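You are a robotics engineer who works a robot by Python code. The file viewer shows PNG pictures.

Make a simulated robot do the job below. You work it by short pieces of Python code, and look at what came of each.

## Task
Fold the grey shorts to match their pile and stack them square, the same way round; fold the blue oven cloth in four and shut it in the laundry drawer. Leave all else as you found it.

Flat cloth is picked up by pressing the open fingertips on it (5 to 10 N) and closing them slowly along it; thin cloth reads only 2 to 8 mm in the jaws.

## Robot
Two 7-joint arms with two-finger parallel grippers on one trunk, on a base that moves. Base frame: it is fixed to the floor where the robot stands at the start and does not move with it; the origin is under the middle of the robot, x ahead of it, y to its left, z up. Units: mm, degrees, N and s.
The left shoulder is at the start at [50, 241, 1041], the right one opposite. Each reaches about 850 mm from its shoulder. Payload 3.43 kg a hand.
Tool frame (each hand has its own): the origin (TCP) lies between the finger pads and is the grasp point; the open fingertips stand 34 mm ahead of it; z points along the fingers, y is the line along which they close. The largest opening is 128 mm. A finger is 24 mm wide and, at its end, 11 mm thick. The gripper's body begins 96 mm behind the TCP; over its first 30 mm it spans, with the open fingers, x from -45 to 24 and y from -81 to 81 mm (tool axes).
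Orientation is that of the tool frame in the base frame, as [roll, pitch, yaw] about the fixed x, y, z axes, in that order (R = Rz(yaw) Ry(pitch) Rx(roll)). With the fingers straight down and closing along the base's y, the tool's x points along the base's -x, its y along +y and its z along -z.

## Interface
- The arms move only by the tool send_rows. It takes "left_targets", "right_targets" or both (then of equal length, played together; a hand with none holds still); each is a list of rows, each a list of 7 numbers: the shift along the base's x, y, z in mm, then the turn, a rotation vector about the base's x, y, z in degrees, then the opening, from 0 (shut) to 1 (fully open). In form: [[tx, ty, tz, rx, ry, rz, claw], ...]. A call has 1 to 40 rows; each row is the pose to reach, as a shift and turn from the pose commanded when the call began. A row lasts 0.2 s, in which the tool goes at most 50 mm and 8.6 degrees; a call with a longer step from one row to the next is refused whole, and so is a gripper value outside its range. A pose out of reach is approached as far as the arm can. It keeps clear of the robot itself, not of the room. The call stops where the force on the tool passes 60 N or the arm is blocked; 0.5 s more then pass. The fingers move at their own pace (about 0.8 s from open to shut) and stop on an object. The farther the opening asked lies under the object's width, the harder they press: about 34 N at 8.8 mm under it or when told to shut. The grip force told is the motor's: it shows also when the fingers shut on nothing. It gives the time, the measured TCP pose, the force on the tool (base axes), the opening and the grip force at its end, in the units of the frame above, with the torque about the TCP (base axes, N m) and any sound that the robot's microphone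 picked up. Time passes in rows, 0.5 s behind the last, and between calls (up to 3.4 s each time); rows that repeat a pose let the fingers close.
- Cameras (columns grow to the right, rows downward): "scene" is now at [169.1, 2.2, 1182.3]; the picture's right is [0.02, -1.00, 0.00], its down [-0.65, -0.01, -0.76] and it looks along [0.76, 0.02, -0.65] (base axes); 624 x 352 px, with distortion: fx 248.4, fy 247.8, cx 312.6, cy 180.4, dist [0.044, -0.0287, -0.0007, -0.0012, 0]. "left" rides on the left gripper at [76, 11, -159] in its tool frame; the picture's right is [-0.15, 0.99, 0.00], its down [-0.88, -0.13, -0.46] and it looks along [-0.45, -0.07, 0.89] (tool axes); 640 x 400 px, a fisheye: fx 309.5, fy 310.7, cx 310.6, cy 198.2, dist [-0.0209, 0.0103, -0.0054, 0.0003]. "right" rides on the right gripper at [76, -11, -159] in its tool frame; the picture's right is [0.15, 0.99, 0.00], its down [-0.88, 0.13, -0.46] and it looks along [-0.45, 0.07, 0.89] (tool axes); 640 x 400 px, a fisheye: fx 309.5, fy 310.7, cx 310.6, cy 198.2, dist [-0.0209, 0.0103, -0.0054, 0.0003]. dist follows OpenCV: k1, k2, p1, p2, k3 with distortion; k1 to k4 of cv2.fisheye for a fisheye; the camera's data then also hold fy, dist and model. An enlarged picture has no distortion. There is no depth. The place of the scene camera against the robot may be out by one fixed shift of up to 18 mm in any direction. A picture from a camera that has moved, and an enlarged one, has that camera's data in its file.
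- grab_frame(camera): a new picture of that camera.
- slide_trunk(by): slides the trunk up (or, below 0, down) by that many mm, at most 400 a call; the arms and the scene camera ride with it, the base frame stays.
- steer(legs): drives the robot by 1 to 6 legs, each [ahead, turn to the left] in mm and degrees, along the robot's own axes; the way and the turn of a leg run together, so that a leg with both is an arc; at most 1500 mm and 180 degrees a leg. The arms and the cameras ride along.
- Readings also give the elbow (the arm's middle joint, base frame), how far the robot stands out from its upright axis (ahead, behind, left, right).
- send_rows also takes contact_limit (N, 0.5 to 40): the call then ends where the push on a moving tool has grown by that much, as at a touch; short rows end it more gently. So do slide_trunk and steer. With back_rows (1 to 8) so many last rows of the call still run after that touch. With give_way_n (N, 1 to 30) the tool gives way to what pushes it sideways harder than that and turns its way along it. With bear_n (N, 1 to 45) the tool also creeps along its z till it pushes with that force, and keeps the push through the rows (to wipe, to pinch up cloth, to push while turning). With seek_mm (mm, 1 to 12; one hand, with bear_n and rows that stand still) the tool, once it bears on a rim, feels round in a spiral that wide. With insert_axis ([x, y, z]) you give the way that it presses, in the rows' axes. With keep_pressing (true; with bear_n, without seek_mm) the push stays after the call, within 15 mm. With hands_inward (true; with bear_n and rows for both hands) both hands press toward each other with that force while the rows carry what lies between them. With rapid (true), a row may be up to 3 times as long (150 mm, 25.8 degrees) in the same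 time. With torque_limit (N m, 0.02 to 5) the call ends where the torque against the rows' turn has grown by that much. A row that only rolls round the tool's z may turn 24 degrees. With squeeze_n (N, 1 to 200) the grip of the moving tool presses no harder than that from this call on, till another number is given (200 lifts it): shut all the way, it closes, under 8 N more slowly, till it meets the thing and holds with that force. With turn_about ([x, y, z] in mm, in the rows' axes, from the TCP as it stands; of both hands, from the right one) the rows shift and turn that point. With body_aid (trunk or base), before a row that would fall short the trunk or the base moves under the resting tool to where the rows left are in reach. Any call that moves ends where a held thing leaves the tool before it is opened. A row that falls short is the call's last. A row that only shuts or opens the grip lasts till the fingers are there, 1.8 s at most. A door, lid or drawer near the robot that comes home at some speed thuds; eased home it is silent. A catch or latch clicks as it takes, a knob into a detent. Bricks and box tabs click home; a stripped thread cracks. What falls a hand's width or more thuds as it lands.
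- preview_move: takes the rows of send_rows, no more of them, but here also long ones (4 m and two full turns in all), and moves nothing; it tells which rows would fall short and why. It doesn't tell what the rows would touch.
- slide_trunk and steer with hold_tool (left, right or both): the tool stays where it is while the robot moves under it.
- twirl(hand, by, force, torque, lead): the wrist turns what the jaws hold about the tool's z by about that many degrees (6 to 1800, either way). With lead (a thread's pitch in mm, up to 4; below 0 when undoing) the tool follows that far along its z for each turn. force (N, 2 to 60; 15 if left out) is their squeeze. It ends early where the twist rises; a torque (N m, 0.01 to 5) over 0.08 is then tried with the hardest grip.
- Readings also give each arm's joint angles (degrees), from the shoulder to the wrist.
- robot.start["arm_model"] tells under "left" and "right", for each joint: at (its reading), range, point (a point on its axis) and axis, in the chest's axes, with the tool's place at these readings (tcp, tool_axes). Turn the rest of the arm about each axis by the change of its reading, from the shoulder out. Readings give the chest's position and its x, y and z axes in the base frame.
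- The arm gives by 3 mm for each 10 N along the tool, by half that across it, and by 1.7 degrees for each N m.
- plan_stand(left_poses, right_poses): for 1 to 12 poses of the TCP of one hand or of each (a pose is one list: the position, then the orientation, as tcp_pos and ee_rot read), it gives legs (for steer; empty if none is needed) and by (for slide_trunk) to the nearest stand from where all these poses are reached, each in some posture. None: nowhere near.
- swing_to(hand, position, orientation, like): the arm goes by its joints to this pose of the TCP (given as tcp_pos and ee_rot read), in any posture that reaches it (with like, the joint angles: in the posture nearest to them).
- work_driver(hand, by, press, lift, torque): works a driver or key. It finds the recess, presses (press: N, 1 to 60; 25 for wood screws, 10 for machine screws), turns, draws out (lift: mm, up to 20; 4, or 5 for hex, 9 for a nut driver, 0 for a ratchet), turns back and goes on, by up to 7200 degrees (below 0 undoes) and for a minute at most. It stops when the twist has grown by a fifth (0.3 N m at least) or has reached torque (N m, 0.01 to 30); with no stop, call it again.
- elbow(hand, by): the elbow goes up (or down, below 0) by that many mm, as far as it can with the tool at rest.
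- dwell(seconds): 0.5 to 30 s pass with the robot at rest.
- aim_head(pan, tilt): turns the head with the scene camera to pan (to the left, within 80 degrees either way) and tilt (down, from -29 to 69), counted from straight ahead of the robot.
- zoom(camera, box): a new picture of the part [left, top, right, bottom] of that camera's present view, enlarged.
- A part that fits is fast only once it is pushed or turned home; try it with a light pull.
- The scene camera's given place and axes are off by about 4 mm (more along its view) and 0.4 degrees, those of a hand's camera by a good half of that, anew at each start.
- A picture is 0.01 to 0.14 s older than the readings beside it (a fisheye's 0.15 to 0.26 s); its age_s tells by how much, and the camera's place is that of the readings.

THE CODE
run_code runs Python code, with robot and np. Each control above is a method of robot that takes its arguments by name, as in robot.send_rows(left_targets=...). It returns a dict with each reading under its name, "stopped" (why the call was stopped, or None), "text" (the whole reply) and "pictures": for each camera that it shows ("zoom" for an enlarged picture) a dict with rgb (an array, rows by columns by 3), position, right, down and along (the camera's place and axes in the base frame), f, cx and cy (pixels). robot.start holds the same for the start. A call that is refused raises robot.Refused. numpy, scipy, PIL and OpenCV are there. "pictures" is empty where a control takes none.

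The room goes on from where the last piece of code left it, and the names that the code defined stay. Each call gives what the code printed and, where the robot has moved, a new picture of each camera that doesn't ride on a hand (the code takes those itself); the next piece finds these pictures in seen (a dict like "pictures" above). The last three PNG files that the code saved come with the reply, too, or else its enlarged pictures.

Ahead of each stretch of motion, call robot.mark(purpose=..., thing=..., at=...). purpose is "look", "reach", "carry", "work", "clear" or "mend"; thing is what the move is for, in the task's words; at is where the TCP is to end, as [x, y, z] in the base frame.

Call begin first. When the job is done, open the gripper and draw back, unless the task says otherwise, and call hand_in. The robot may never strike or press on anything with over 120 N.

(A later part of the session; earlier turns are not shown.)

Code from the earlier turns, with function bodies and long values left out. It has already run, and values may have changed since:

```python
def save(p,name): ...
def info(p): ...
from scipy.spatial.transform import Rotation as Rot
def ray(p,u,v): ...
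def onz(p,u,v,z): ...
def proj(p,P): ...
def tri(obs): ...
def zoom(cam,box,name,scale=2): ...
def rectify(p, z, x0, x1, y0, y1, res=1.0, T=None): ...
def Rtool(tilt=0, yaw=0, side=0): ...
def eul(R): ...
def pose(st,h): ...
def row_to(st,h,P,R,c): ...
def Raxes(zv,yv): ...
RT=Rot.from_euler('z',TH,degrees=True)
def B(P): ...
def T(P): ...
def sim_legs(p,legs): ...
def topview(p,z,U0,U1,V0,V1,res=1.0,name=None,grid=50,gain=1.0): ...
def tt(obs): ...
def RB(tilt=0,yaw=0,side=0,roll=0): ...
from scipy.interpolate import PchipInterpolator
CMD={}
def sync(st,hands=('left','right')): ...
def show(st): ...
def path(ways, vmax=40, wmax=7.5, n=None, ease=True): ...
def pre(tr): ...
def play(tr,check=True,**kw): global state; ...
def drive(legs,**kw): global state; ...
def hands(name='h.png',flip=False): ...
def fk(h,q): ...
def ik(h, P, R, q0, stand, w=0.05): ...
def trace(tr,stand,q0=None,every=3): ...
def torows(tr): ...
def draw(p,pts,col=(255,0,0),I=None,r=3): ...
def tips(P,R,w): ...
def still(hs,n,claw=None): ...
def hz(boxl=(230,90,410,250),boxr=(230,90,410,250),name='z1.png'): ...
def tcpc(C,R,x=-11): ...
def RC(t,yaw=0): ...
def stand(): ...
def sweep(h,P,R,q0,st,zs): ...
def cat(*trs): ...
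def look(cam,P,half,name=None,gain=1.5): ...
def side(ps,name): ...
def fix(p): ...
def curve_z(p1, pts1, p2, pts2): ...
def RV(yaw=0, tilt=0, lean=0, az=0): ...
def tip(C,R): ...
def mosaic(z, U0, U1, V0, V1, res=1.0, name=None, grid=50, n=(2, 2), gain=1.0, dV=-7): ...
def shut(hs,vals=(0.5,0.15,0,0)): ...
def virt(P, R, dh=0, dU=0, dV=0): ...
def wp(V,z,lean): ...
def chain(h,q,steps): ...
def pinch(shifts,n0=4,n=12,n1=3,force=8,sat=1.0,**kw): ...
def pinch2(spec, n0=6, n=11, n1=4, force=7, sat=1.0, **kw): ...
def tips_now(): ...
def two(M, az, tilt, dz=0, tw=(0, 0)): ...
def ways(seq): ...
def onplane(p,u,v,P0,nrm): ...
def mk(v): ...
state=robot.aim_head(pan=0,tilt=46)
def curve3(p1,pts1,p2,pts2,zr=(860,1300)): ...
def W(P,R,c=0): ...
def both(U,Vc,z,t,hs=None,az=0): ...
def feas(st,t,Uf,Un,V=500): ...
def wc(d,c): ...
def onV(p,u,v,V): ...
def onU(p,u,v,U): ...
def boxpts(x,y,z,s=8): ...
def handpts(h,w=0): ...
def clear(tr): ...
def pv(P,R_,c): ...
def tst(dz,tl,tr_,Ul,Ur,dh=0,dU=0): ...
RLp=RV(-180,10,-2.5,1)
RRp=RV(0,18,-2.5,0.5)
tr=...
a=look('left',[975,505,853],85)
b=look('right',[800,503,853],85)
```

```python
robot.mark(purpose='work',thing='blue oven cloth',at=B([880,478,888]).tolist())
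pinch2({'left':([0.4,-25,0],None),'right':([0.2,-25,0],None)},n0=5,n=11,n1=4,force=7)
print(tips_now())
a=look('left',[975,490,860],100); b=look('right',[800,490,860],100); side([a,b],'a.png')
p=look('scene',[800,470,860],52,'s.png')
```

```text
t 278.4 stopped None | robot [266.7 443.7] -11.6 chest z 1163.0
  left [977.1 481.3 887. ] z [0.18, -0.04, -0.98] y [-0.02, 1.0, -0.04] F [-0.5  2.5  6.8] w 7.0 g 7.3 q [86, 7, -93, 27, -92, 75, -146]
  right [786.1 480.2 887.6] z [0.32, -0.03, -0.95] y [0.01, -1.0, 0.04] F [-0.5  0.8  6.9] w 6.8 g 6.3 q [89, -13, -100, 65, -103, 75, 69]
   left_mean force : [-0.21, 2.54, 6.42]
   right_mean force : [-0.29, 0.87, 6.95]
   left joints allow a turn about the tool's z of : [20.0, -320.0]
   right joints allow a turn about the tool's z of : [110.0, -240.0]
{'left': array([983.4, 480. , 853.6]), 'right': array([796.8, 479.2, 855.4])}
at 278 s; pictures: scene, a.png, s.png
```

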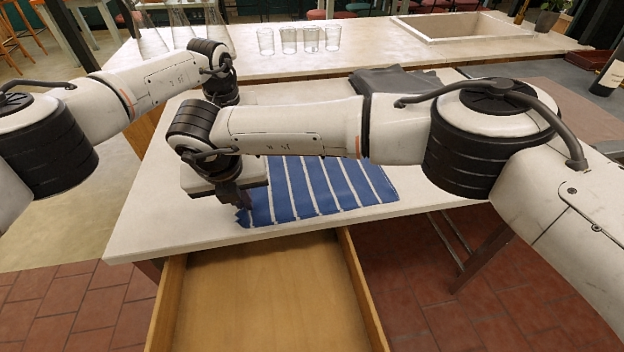

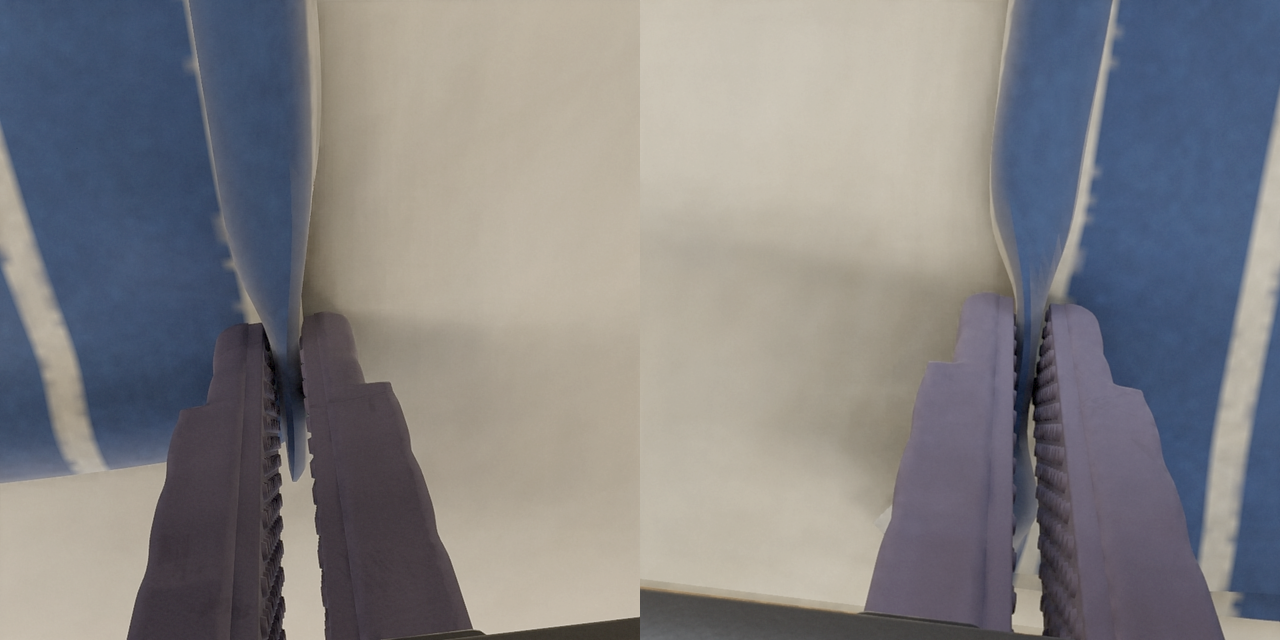

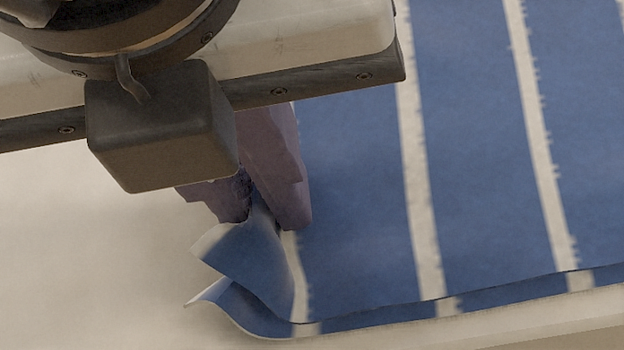

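```python
tp=tips_now(); M0=(tp['left']+tp['right'])/2
G0={h:(tp[h]-M0,pose(state,h)[1]) for h in tp}
for h in G0: G0[h][0][2]*=1
def Gw(U,V,z,az,t=0,spl=0,c=0,sc=1.0):
    # the grip as one body: turned by az about the vertical, tilted by t about the held edge
    Q=Rot.from_euler('z',az,degrees=True)*Rot.from_euler('x',-t,degrees=True); out={}
    for h,(d,R_) in G0.items():
        S=Rot.from_euler('y',spl if h=='left' else -spl,degrees=True)
        R2=RT*Q*S*RT.inv()*R_
        out[h]=(tip(np.array([U,V,z],float)+Q.apply(d*sc),R2),R2,c)
    return out
def Gpath(keys,vmax=42,wmax=7,ease=True):
    K=np.array(keys,float); seg=np.maximum(np.linalg.norm(np.diff(K[:,:3],axis=0),axis=1)/vmax+np.abs(np.diff(K[:,3]))*1.2/vmax,np.hypot(np.diff(K[:,3]),np.diff(K[:,4]))/wmax); seg=np.maximum(seg,0.3)
    s=np.r_[0,np.cumsum(seg)]; N=int(np.ceil(s[-1]))+2
    w=np.ones(N)
    if ease: w[0]=w[-1]=0.35; w[1]=w[-2]=0.75
    t=np.minimum(np.cumsum(w)/w.sum()*s[-1],s[-1]); X=PchipInterpolator(s,K)(t)
    g=[Gw(*x) for x in X]
    return {h:(np.array([B(k[h][0]) for k in g]),Rot.concatenate([k[h][1] for k in g]),np.array([k[h][2] for k in g],float)) for h in ('left','right')}
print(M0,G0['left'][0], T(Gw(600,400,1200,90,15)['left'][1].apply([0,0,1])),T(Gw(600,400,1200,90,15)['right'][1].apply([0,0,1])))
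s0=stand(); print(s0)
keys=[(*M0,0,0,0),(884,474,915,0,0,0.5),(845,435,1055,7,0,1),(795,400,1165,24,5,1),(725,380,1218,52,12,1),(645,372,1215,78,18,1)]
trL=Gpath(keys); print(clear(trL)); pre(trL)
_=trace(trL,s0,every=3)
```

```text
[890.1 479.6 854.5] [93.3  0.4 -0.9] [ 0.3  0.2 -0.9] [ 0.3  0.3 -0.9]
(np.float64(266.66803156754116), np.float64(443.6618204667751), -11.6, 1163.0)
[12 13 15 16 17 17 17 17 17 17 17 17 17 17 17 17 17 17 17]
19 rows: every row is in reach
left 0 [976. 480. 901.] [  88.   10.  -93.   32.  -92.   77. -144.] 0.0 0.0 elbow [359. 273. -12.]
left 3 [ 959.  465. 1007.] [  98.   10.  -91.   36.  -90.   87. -139.] 0.0 0.0 elbow [356. 273.  42.]
left 6 [ 923.  444. 1111.] [ 108.    7.  -89.   37.  -87.   98. -128.] 0.0 0.0 elbow [345. 259.  95.]
left 9 [ 871.  440. 1199.] [ 117.   11.  -86.   48.  -84.  105. -104.] 0.0 0.0 elbow [325. 281. 140.]
left 12 [ 803.  450. 1244.] [123.  18. -83.  67. -80. 108. -71.] 0.0 0.0 elbow [300. 321. 166.]
left 15 [ 719.  458. 1249.] [129.  23. -82.  88. -73. 110. -35.] 0.0 0.0 elbow [276. 345. 186.]
left 18 [ 652.  460. 1245.] [135.  22. -82.  98. -66. 112.  -9.] 0.0 0.0 elbow [257. 339. 210.]
right 0 [785. 479. 902.] [  91.  -12.  -99.   67. -103.   77.   70.] 0.0 0.0 elbow [ 349. -156.    4.]
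right 3 [ 767.  459. 1008.] [102.  -6. -91.  77. -97.  85.  69.] 0.0 0.0 elbow [ 350. -190.   62.]
right 6 [ 733.  412. 1111.] [110.   5. -82.  86. -88.  93.  60.] 0.0 0.0 elbow [ 340. -248.  111.]
right 9 [ 697.  359. 1199.] [117.  14. -74.  90. -81. 102.  42.] 0.0 0.0 elbow [ 319. -297.  145.]
right 12 [ 666.  316. 1245.] [119.  22. -67.  95. -77. 106.  21.] 0.0 0.0 elbow [ 303. -342.  149.]
right 15 [ 636.  285. 1249.] [116.  31. -61. 103. -74. 105.   1.] 0.0 0.0 elbow [ 292. -388.  128.]
right 18 [ 613.  272. 1246.] [112.  37. -56. 109. -70. 104. -12.] 0.0 0.0 elbow [ 284. -414.  109.]
at 278 s; pictures: scene
```

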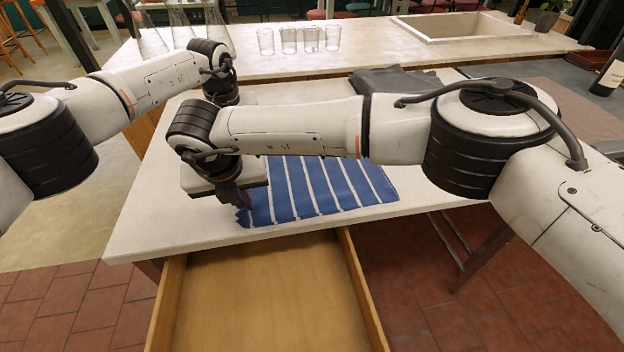

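```python
robot.mark(purpose='carry',thing='blue oven cloth',at=B([635,372,1245]).tolist())
tr=Gpath([(*M0,0,0,0),(886,476,900,0,0,0.4),(875,464,960,1,0,0.8)],vmax=30)
tr=cat(still(['left','right'],1,0.0),tr)
play(tr)
a=look('left',[930,450,930],130); b=look('right',[820,450,930],130); side([a,b],'a.png')
p=look('scene',[800,420,910],75,'s.png')
```

```text
t 280.3 stopped None | robot [266.7 443.7] -11.6 chest z 1163.0
  left [962.7 466.8 988.1] z [0.16, -0.03, -0.99] y [-0.04, 1.0, -0.04] F [-1.1  0.4 -0.7] w 6.0 g 4.2 q [96, 7, -91, 31, -90, 86, -142]
  right [770.9 460.9 989. ] z [0.32, -0.03, -0.95] y [0.03, -1.0, 0.05] F [-0.1 -0.4 -1.7] w 3.8 g 34.4 q [100, -7, -92, 74, -97, 84, 68]
   left joints allow a turn about the tool's z of : [30.0, -310.0]
   right joints allow a turn about the tool's z of : [100.0, -240.0]
at 281 s; pictures: scene, a.png, s.png
```

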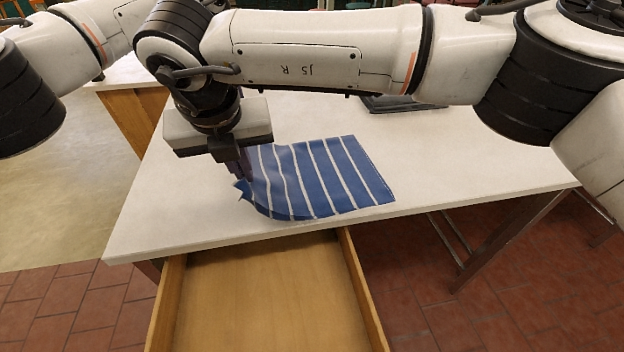

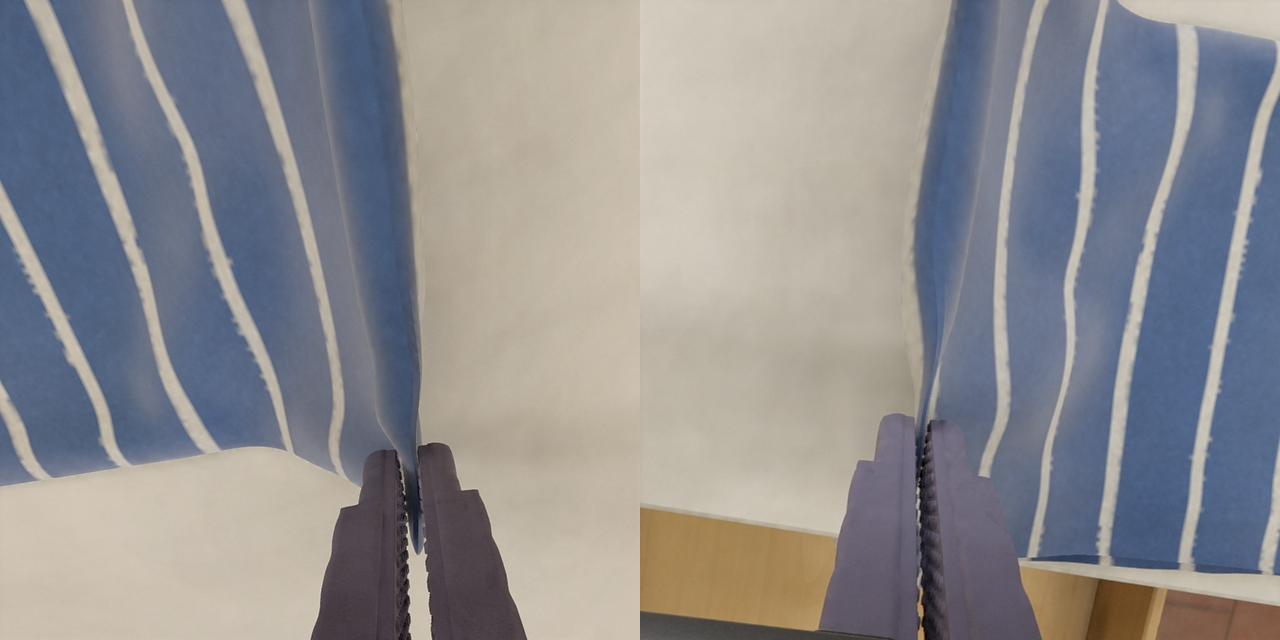

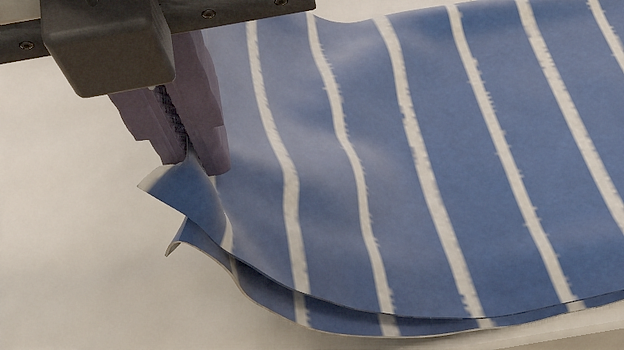

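```python
r=robot.preview_move(left_targets=[[0,0,0,0,0,0,0]]); print(r['text'][:200]); print([k for k in r])
g=robot.grab_frame(camera='left'); print(g['text'][:600])
print(state['text'][:900])
```

```text
every row is in reach
['stopped', 'text', 'every row is in reach', 'pictures']
taken
clock: 280.3
left_tcp_pos: [1036.0, 267.3, 988.1]
left_ee_rot: [-177.7, 9.2, 171.1]
left_contact_force: [-1.0, 0.6, -0.7]
left_wrist_torque: [-0.14, -0.05, 0.07]
left_width: 6.0
left_grip_force: 4.2
left_joint angles: [96.0, 7.9, -91.4, 31.6, -90.2, 86.1, -142.6]
left_elbow: [780.0, 486.0, 1195.0]
right_tcp_pos: [846.8, 299.4, 989.0]
right_ee_rot: [177.2, -18.6, -8.9]
right_contact_force: [-0.2, -0.4, -1.7]
right_wrist_torque: [0.18, -0.24, 0.05]
right_width: 3.8
right_grip_force: 34.4
right_joint angles: [100.1, -7.3, -92.9, 74.3, -97.6, 84.3, 68.8]
right_elbow: [600.0, 77.0, 1215.0]
left joints allow a turn about the tool's z of: [30.0, -310.0]
right joints allow a turn about the tool's z of: [100.0, -240.0]
trunk travel left (down, up): [-334.0, 67.0]
robot x, y, heading: [349.1, 382.2, -23.0]
stands out: [710.0, 280.0, 320.0, 300.0]
chest position: [347.7, 381.2, 1163.0]
chest axes:
at 284 s; pictures: scene
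```

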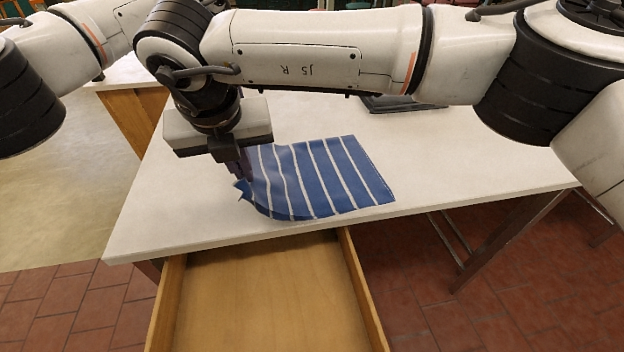

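```python
state=robot.dwell(seconds=0.5); show(state)
a=look('left',T(pose(state,'left')[0]+pose(state,'left')[1].apply([0,0,25])),52,'a.png')
```

```text
t 286.7 stopped None | robot [266.7 443.7] -11.6 chest z 1163.0
  left [962.6 466.3 987.9] z [0.16, -0.03, -0.99] y [-0.04, 1.0, -0.04] F [-1.2  0.2 -0.2] w 6.0 g 3.7 q [96, 7, -91, 31, -90, 86, -142]
  right [771.2 461.1 988.6] z [0.32, -0.03, -0.95] y [0.03, -1.0, 0.04] F [-0.2 -0.6 -1.7] w 3.8 g 33.8 q [100, -7, -92, 74, -97, 84, 69]
   left_mean force : [-1.15, 0.31, -0.22]
   right_mean force : [-0.28, -0.61, -1.7]
at 287 s; pictures: scene, a.png
```

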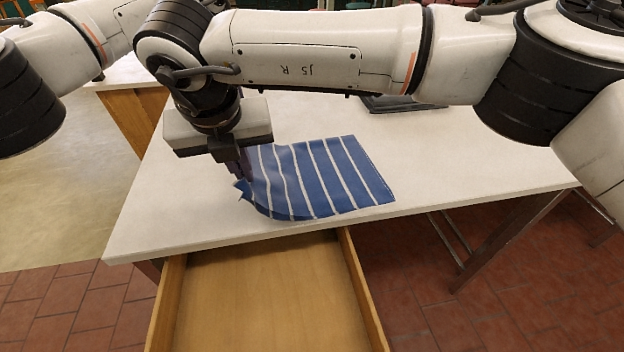

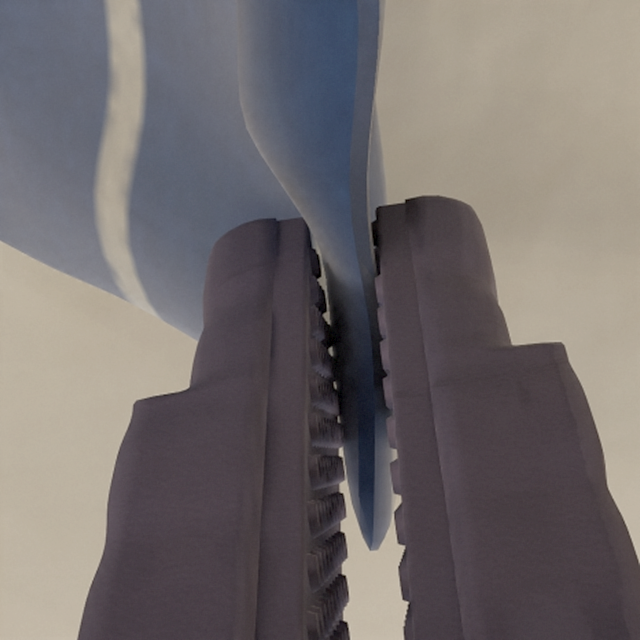

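```python
tr=cat(still(['left','right'],2,0.0),Gpath([(875,464,960,1,0,0.8),(845,435,1055,7,0,1)],vmax=35))
play(tr,squeeze_n=25)
a=look('left',T(pose(state,'left')[0]+pose(state,'left')[1].apply([0,0,25])),52); b=look('right',T(pose(state,'right')[0]+pose(state,'right')[1].apply([0,0,25])),52); side([a,b],'a.png')
```

```text
t 288.7 stopped None | robot [266.7 443.7] -11.6 chest z 1163.0
  left [ 931.3  446.6 1083.5] z [0.16, -0.02, -0.99] y [-0.14, 0.99, -0.04] F [-1.9  1.2 -0.1] w 5.2 g 21.2 q [105, 6, -89, 34, -88, 95, -132]
  right [ 741.4  421.2 1083.6] z [0.33, 0.0, -0.94] y [0.13, -0.99, 0.04] F [-0.  -0.8 -1.8] w 4.0 g 21.3 q [108, 2, -84, 84, -90, 91, 63]
   left joints allow a turn about the tool's z of : [40.0, -300.0]
   right joints allow a turn about the tool's z of : [110.0, -230.0]
at 289 s; pictures: scene, a.png
```

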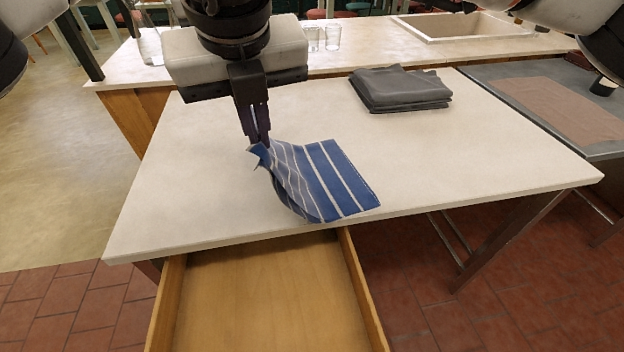

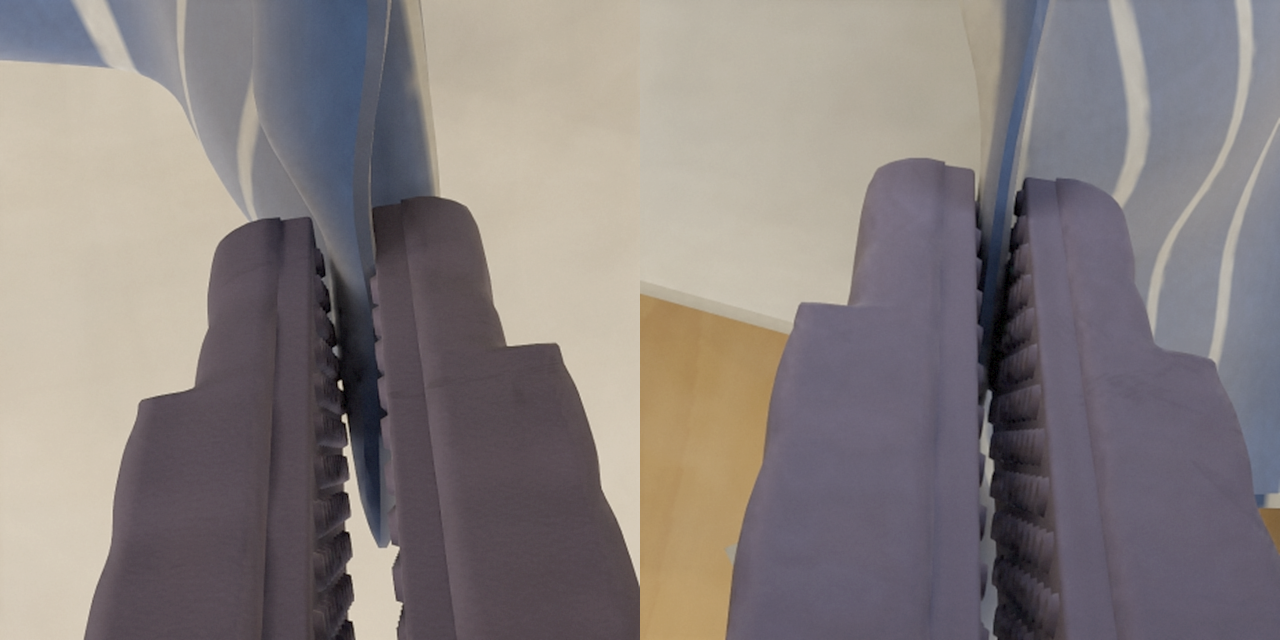

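```python
robot.mark(purpose='carry',thing='blue oven cloth',at=B([490,459,1245]).tolist())
tr=Gpath([(845,435,1055,7,0,1),(800,402,1165,22,5,1),(730,382,1222,50,15,1),(640,369,1215,78.2,25,1)],vmax=38,wmax=6.5)
print(clear(tr)); play(tr)
L,R=hands()
```

```text
[17 17 17 17 17 17 17 17 17 17 17 17 17 17 17]
t 292.4 stopped None | robot [266.8 443.7] -11.6 chest z 1163.2
  left [ 643.   457.4 1238.3] z [0.47, 0.07, -0.88] y [-0.87, 0.16, -0.46] F [-0.1  0.7  0.9] w 5.0 g 19.9 q [145, 23, -92, 105, -63, 100, -7]
  right [ 605.   267.6 1240.4] z [0.49, 0.23, -0.84] y [0.87, -0.17, 0.46] F [-1.  -1.8 -1.1] w 4.0 g 21.2 q [119, 43, -63, 116, -70, 95, -11]
   left joints allow a turn about the tool's z of : [170.0, -190.0]
   right joints allow a turn about the tool's z of : [190.0, -160.0]
at 292 s; pictures: scene, h.png
```

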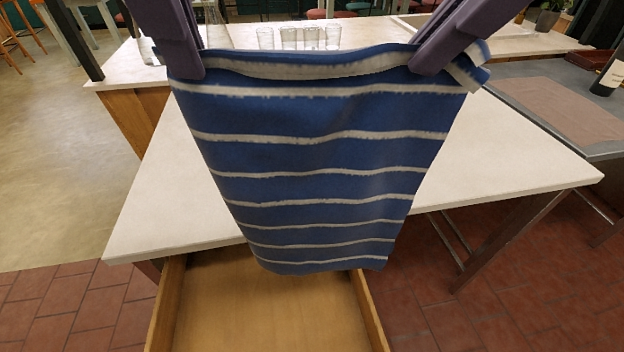

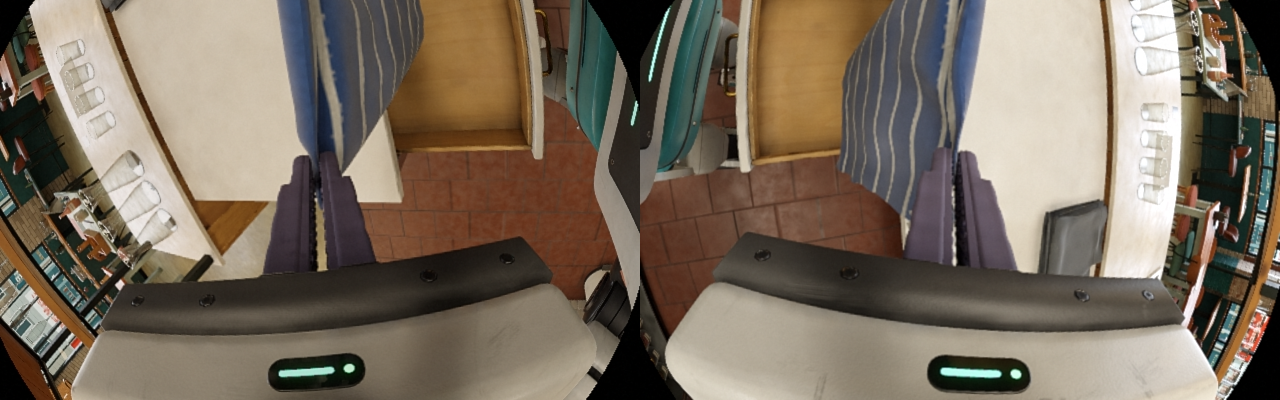

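```python
drive([(-133,11.6)]); CMD['left'][2]=CMD['right'][2]=0.0
print(tips_now())
L,R=hands()
p=look('scene',[520,459,900],130,'s.png')
```

```text
t 297.0 stopped None | robot [136.5 453.8] 0.2 chest z 1163.2
  left [ 502.1  545.5 1238.9] z [0.45, 0.16, -0.88] y [-0.89, -0.02, -0.46] F [-1.5  1.   1.1] w 5.0 g 20.5 q [145, 23, -92, 105, -64, 100, -7]
  right [ 502.5  352.2 1239.9] z [0.44, 0.32, -0.84] y [0.89, 0.0, 0.46] F [-0.4 -2.2 -1.8] w 4.0 g 21.4 q [119, 43, -63, 116, -70, 95, -11]
{'left': array([ 517.4,  550.9, 1209. ]), 'right': array([ 517.3,  363.2, 1211.3])}
at 297 s; pictures: scene, h.png, s.png
```

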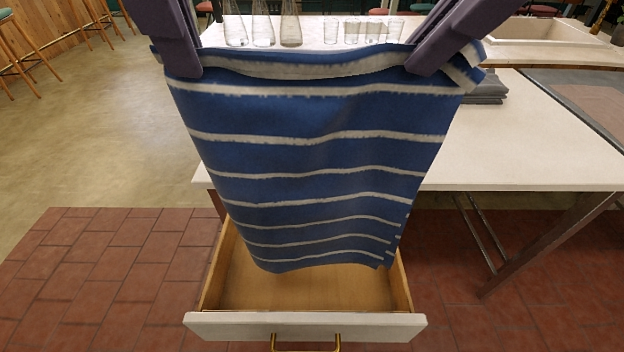

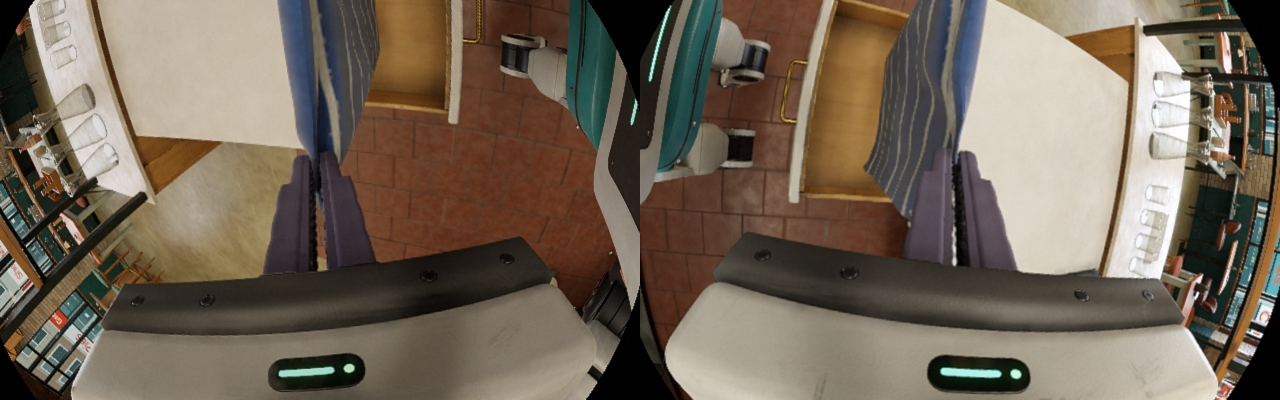

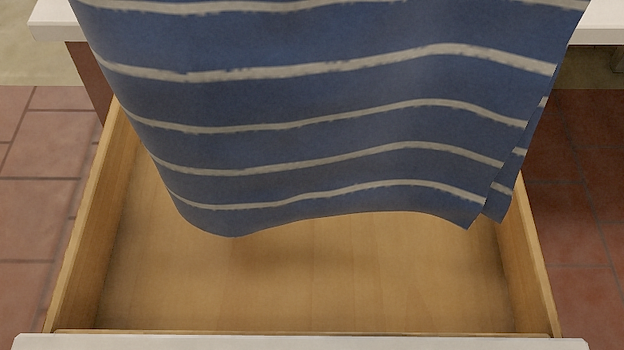

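```python
b=look('right',[510,400,865],75,gain=2.0); a=look('left',[510,500,865],75,gain=2.0); side([a,b],'a.png')
q=fix(p)
for uv in [(467,230),(502,224),(400,211),(300,222),(228,237),(185,220)]:
    print(uv,T(onz(q,*uv,865)).round())
```

```text
(467, 230) [497. 336. 865.]
(502, 224) [502. 309. 865.]
(400, 211) [512. 385. 865.]
(300, 222) [503. 461. 865.]
(228, 237) [491. 514. 865.]
(185, 220) [504. 548. 865.]
at 301 s; pictures: a.png
```

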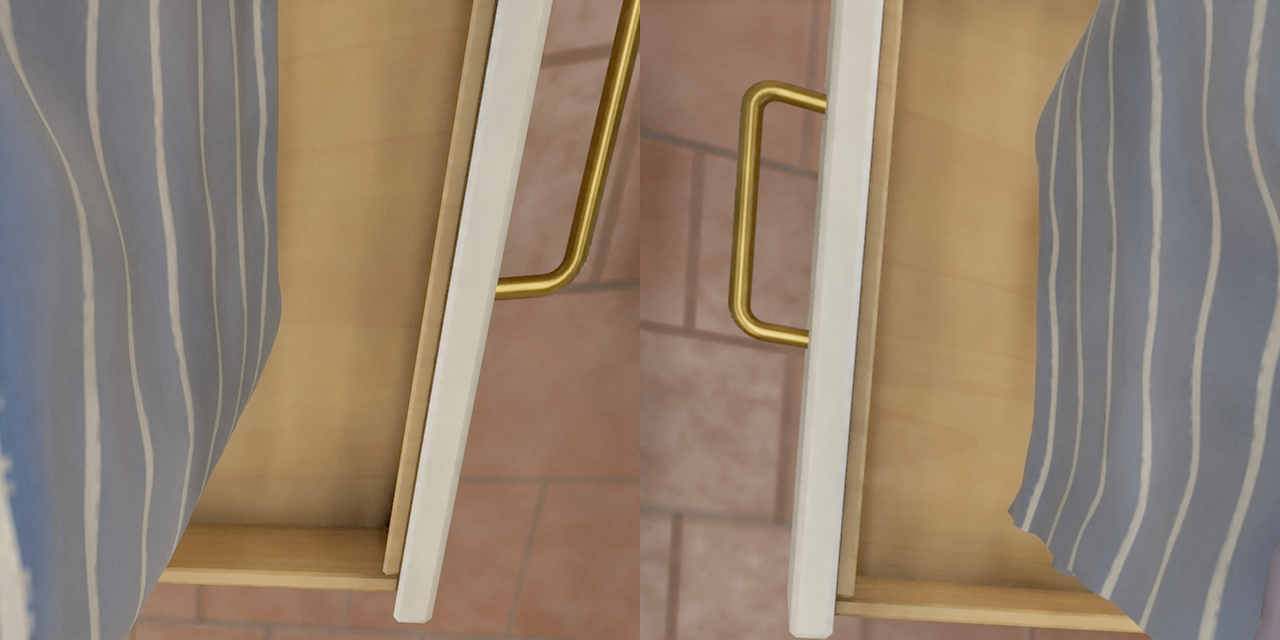

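```python
print('near layer corner',tt([(q,467,230),(b,369,510)]))
print('bulge',tt([(q,228,237),(a,281,305)]),tt([(q,228,237),(b,397,125)]))
print('far layer corner', tt([(q,502,224),(b,412,565)]))
for z in (700,706,712):
    print(z,'floor left edge', T(onz(a,300,526,z)).round(), 'head',T(onz(q,98,310,z)).round(),'right edge',T(onz(b,300,580,z)).round(),T(onz(q,511,310,z)).round())
print('inner wall',T(onz(a,420,400,800)).round(),T(onz(b,232,400,800)).round())
```

```text
near layer corner (array([522.2, 324.8, 813.1]), array([2.1, 2.1]))
bulge (array([514.7, 518.3, 812.5]), array([4.1, 4.1])) (array([520.3, 526.5, 802.7]), array([2.8, 2.8]))
far layer corner (array([554.1, 285.1, 767.4]), array([9.3, 9.3]))
700 floor left edge [510. 656. 700.] head [494. 655. 700.] right edge [507. 268. 700.] [495. 266. 700.]
706 floor left edge [510. 654. 706.] head [492. 653. 706.] right edge [506. 269. 706.] [493. 268. 706.]
712 floor left edge [509. 653. 712.] head [490. 651. 712.] right edge [505. 270. 712.] [491. 269. 712.]
inner wall [447. 562. 800.] [454. 375. 800.]
at 301 s; pictures: none, as the robot has not moved
```

```python
robot.mark(purpose='work',thing='blue oven cloth, second fold',at=B([535,477,770]).tolist())
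tp=tips_now(); M=(tp['left']+tp['right'])/2; print(M)
cur=Gw(M[0],M[1],M[2]+0.9,90,25,1)
for h in cur: print(h,(T(CMD[h][0])-cur[h][0]).round(1),np.degrees((CMD[h][1]*cur[h][1].inv()).magnitude()).round(1))
tr=Gpath([(M[0],M[1],M[2]+1,90,25,1),(500,474,1125,89.8,19,1),(499,477,1078,89.8,16,1),(512,477,1054,89.8,15,1),(550,477,1028,89.8,14,1),(600,477,977,89.8,13,1)],vmax=22,wmax=6)
pre(tr); print(clear(tr).min())
play(tr)
L,R=hands()
p=look('scene',[520,459,760],110,'s.png')
```

```text
[ 517.4  457.  1210.2]
left [ 0.1  0.9 -1. ] 0.6
right [-0.4 -0.3 -0.8] 0.9
15 rows: every row is in reach
17
t 304.6 stopped None | robot [136.2 453.8] 0.2 chest z 1163.3
  left [ 591.3  565.  1008.3] z [0.26, 0.17, -0.95] y [-0.96, -0.01, -0.27] F [-0.7  0.5  0.3] w 5.0 g 20.5 q [119, 23, -110, 107, -83, 81, -8]
  right [ 592.3  373.  1009.4] z [0.25, 0.33, -0.91] y [0.96, 0.01, 0.26] F [ 0.1 -0.2 -0.8] w 4.0 g 20.9 q [92, 42, -80, 114, -92, 76, -20]
   left joints allow a turn about the tool's z of : [160.0, -180.0]
   right joints allow a turn about the tool's z of : [190.0, -150.0]
at 305 s; pictures: scene, h.png, s.png
```

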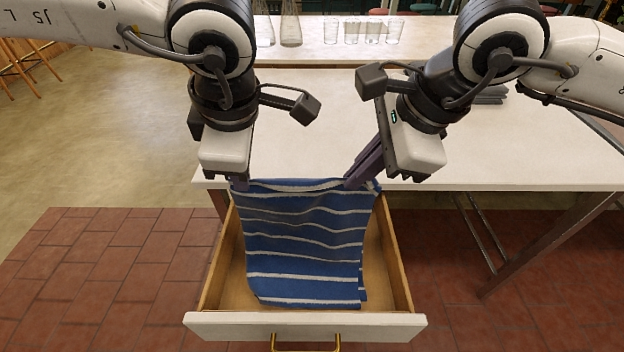

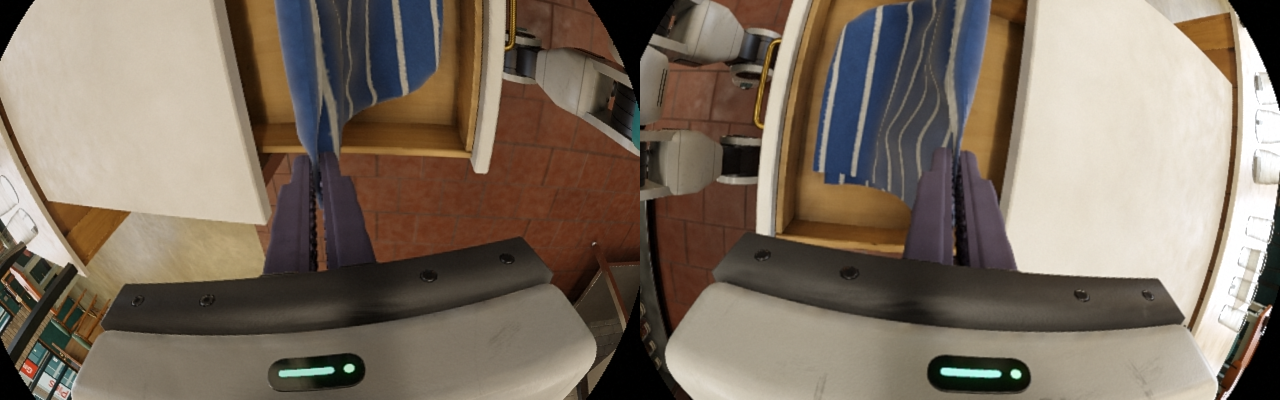

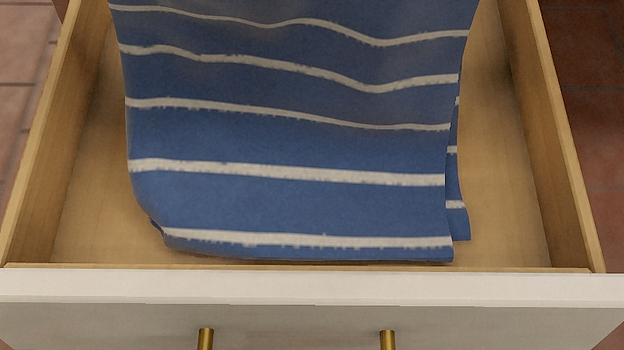

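```python
a=look('left',[520,540,715],65,gain=1.8); b=look('right',[520,370,715],65,gain=1.8); side([a,b],'a.png')
p1=look('scene',[520,540,715],52,gain=1.6); p2=look('scene',[520,370,715],52,gain=1.6); side([p1,p2],'s.png')
Ia=topview(R,710,440,720,250,660,0.6,'m.png',grid=50,gain=1.4)
```

```text
at 305 s; pictures: a.png, s.png, m.png
```

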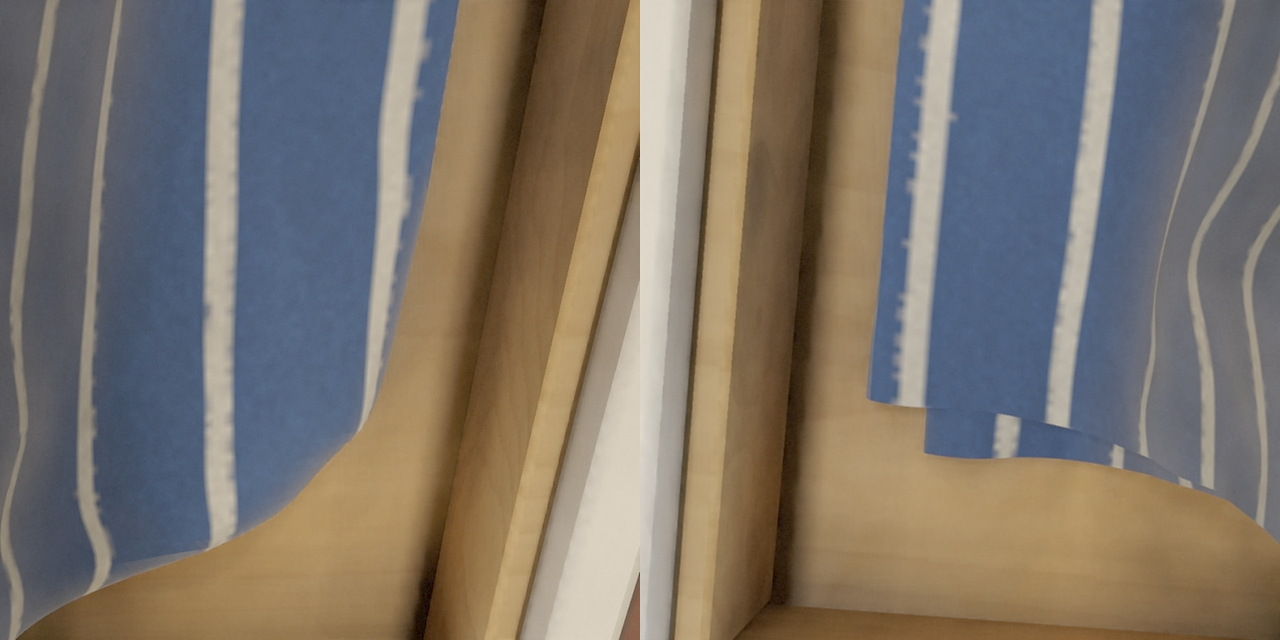

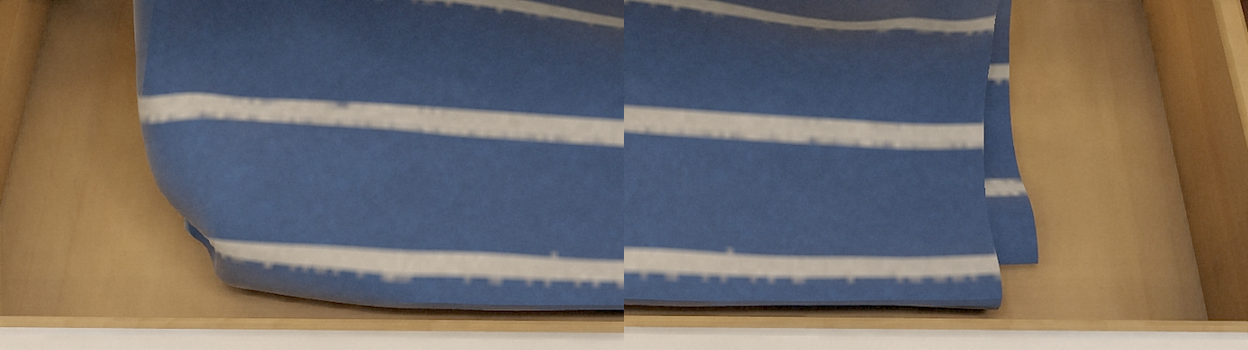

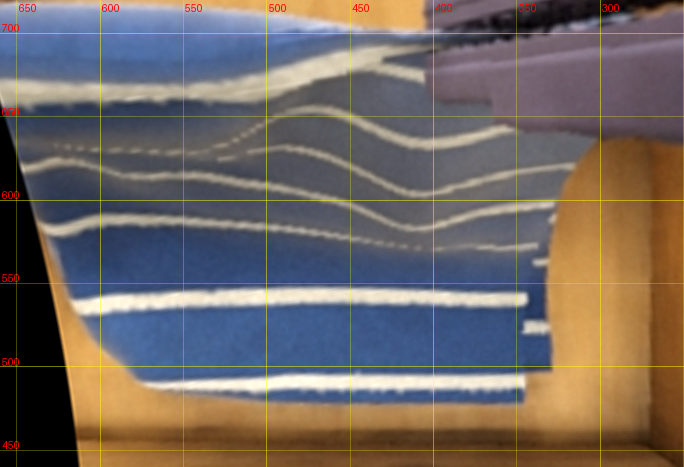

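```python
def Gv(keys,dU,**kw):
    k=np.array(keys,float); k[:,0]-=dU; return Gpath(k,**kw)
up=[(600,477,977,89.8,13,1),(560,477,1075,89.8,17,1),(490,477,1182,89.8,22,1)]
trU=Gpath(up,vmax=38); pre(trU)
dU=-90
rest=[(400,477,1182,89.8,22,1),(400,477,1120,89.8,19,1),(480,477,1075,89.8,17,1),(560,477,1012,89.8,16,1),(625,477,950,89.8,15,1),(675,477,888,89.8,15,1),(610,477,830,89.8,10,1),(545,477,740,89.8,0,1)]
trV=Gv(rest,dU,vmax=45); tr=cat(trU,trV); pre(tr)
_=trace(tr,stand(),every=4)
```

```text
9 rows: every row is in reach
25 rows: every row is in reach
left 0 [ 588.  565. 1019.] [ 121.   24. -110.  109.  -83.   83.   -8.] 0.0 0.0 elbow [303. 352. 143.]
left 4 [ 536.  565. 1129.] [ 134.   27. -100.  114.  -72.   92.   -6.] 0.0 0.0 elbow [257. 365. 195.]
left 8 [ 476.  565. 1212.] [145.  28. -92. 114. -61. 100.  -4.] 0.0 0.0 elbow [213. 369. 232.]
left 12 [ 542.  565. 1114.] [ 133.   27. -102.  114.  -73.   90.   -6.] 0.0 0.0 elbow [263. 364. 190.]
left 16 [ 681.  565. 1005.] [ 115.   19. -112.   89.  -86.   79.  -21.] 0.0 0.0 elbow [325. 325. 119.]
left 20 [713. 565. 879.] [ 100.   14. -118.   77.  -92.   70.  -24.] 0.0 0.0 elbow [352. 297.  46.]
left 24 [634. 565. 773.] [  90.   13. -121.   79.  -90.   68.  -22.] 0.0 0.0 elbow [356. 295.  -9.]
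right 0 [ 588.  372. 1020.] [ 93.  43. -80. 116. -91.  77. -19.] 0.0 0.0 elbow [ 290. -438.   17.]
right 4 [ 536.  372. 1130.] [106.  43. -71. 121. -80.  86. -12.] 0.0 0.0 elbow [ 278. -439.   73.]
right 8 [ 477.  372. 1212.] [118.  41. -63. 122. -69.  94.  -5.] 0.0 0.0 elbow [ 261. -432.  124.]
right 12 [ 542.  372. 1115.] [105.  43. -73. 121. -81.  85. -12.] 0.0 0.0 elbow [ 279. -441.   66.]
right 16 [ 682.  372. 1006.] [ 91.  36. -82.  95. -93.  74. -33.] 0.0 0.0 elbow [ 313. -407.    9.]
right 20 [714. 372. 879.] [ 80.  31. -87.  82. -97.  63. -42.] 0.0 0.0 elbow [ 322. -383.  -49.]
right 24 [634. 372. 773.] [ 70.  32. -91.  85. -96.  60. -40.] 0.0 0.0 elbow [ 306. -389.  -96.]
at 305 s; pictures: scene
```

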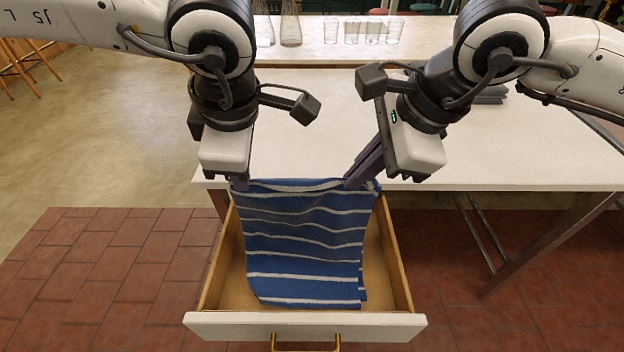

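```python
robot.mark(purpose='mend',thing='blue oven cloth, tucked end',at=B([385,477,1215]).tolist())
up=[(600,477,977,89.8,13,1),(575,477,1075,89.8,16,1),(520,477,1160,89.8,19,1),(480,477,1190,89.8,20,1)]
trU=Gpath(up,vmax=32); play(trU)
p=look('scene',[480,459,860],120,'s.png')
L,R=hands()
```

```text
t 307.4 stopped None | robot [136.2 453.8] 0.2 chest z 1164.2
  left [ 467.5  564.8 1220.1] z [0.37, 0.16, -0.91] y [-0.92, -0.02, -0.38] F [-0.4  0.   1.1] w 5.0 g 20.3 q [145, 27, -91, 111, -58, 101, -5]
  right [ 467.6  372.5 1220.6] z [0.35, 0.33, -0.88] y [0.93, 0.01, 0.37] F [-1.7 -1.1 -0.2] w 4.0 g 21.0 q [119, 40, -63, 119, -65, 94, -4]
   left joints allow a turn about the tool's z of : [170.0, -190.0]
   right joints allow a turn about the tool's z of : [200.0, -170.0]
at 308 s; pictures: scene, s.png, h.png
```

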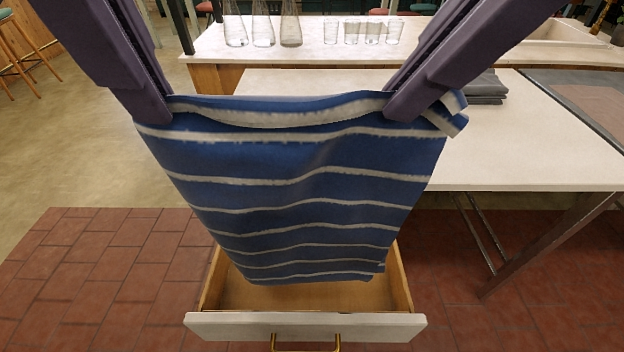

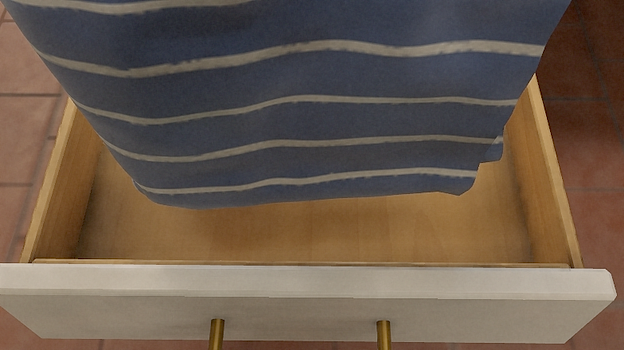

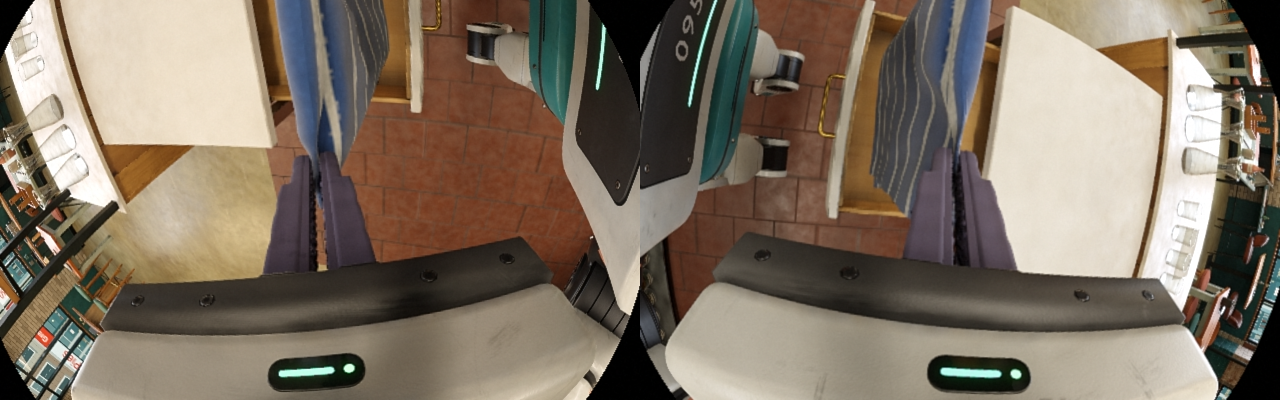

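```python
drive([(-88,0)]); CMD['left'][2]=CMD['right'][2]=0.0
print(tips_now())
p=look('scene',[400,459,860],120,'s.png')
L,R=hands()
q=fix(p)
```

```text
t 311.3 stopped None | robot [ 45.8 454.7] 0.2 chest z 1164.2
  left [ 379.7  564.5 1220.4] z [0.38, 0.16, -0.91] y [-0.92, -0.02, -0.38] F [-1.2  0.5  0.5] w 5.0 g 20.8 q [145, 27, -91, 112, -58, 101, -5]
  right [ 380.7  372.2 1221.3] z [0.35, 0.33, -0.88] y [0.93, 0.01, 0.38] F [-0.6 -0.5 -1.1] w 4.0 g 20.8 q [119, 40, -63, 119, -66, 94, -4]
{'left': array([ 392.5,  570. , 1189.4]), 'right': array([ 392.7,  383.4, 1191.5])}
at 312 s; pictures: scene, s.png, h.png
```

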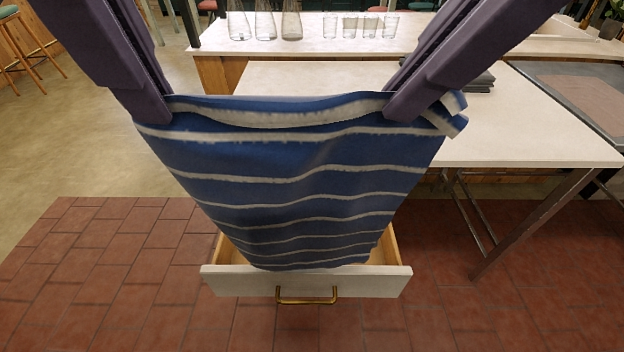

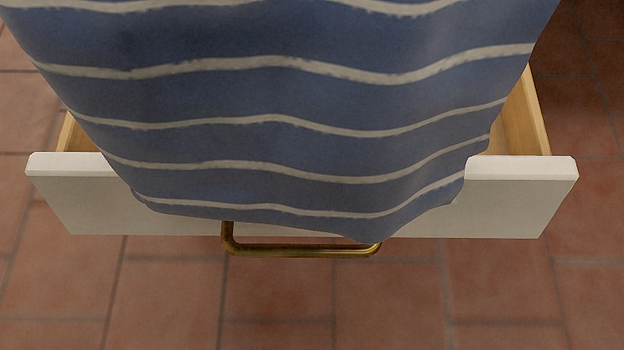

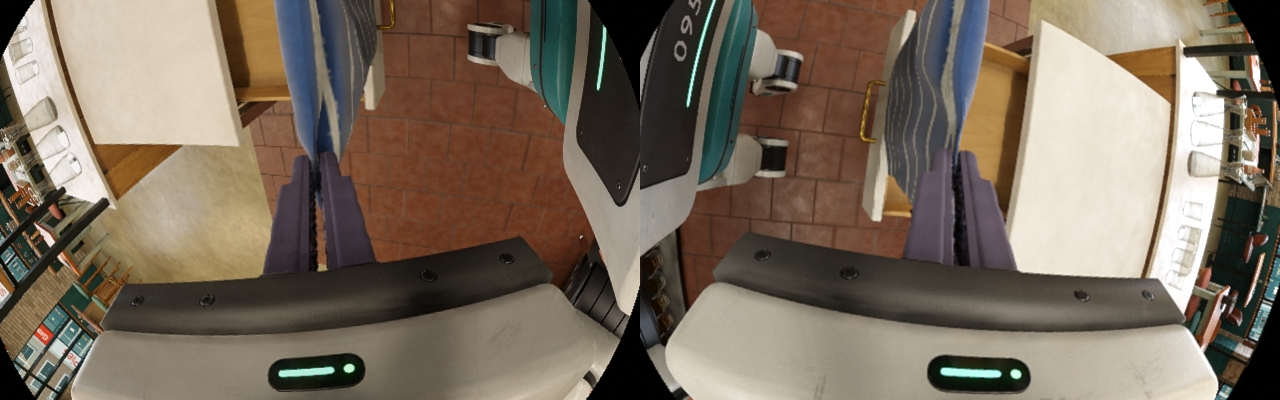

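```python
p=look('scene',[400,459,860],100,'s.png',gain=1.8)
a=look('left',[410,520,845],70,gain=2.0); b=look('right',[410,400,845],70,gain=2.0); side([a,b],'a.png')
mosaic(843,330,520,250,680,0.5,'m.png',gain=1.6,n=(1,2))
```

```text
at 316 s; pictures: s.png, a.png, m.png
```

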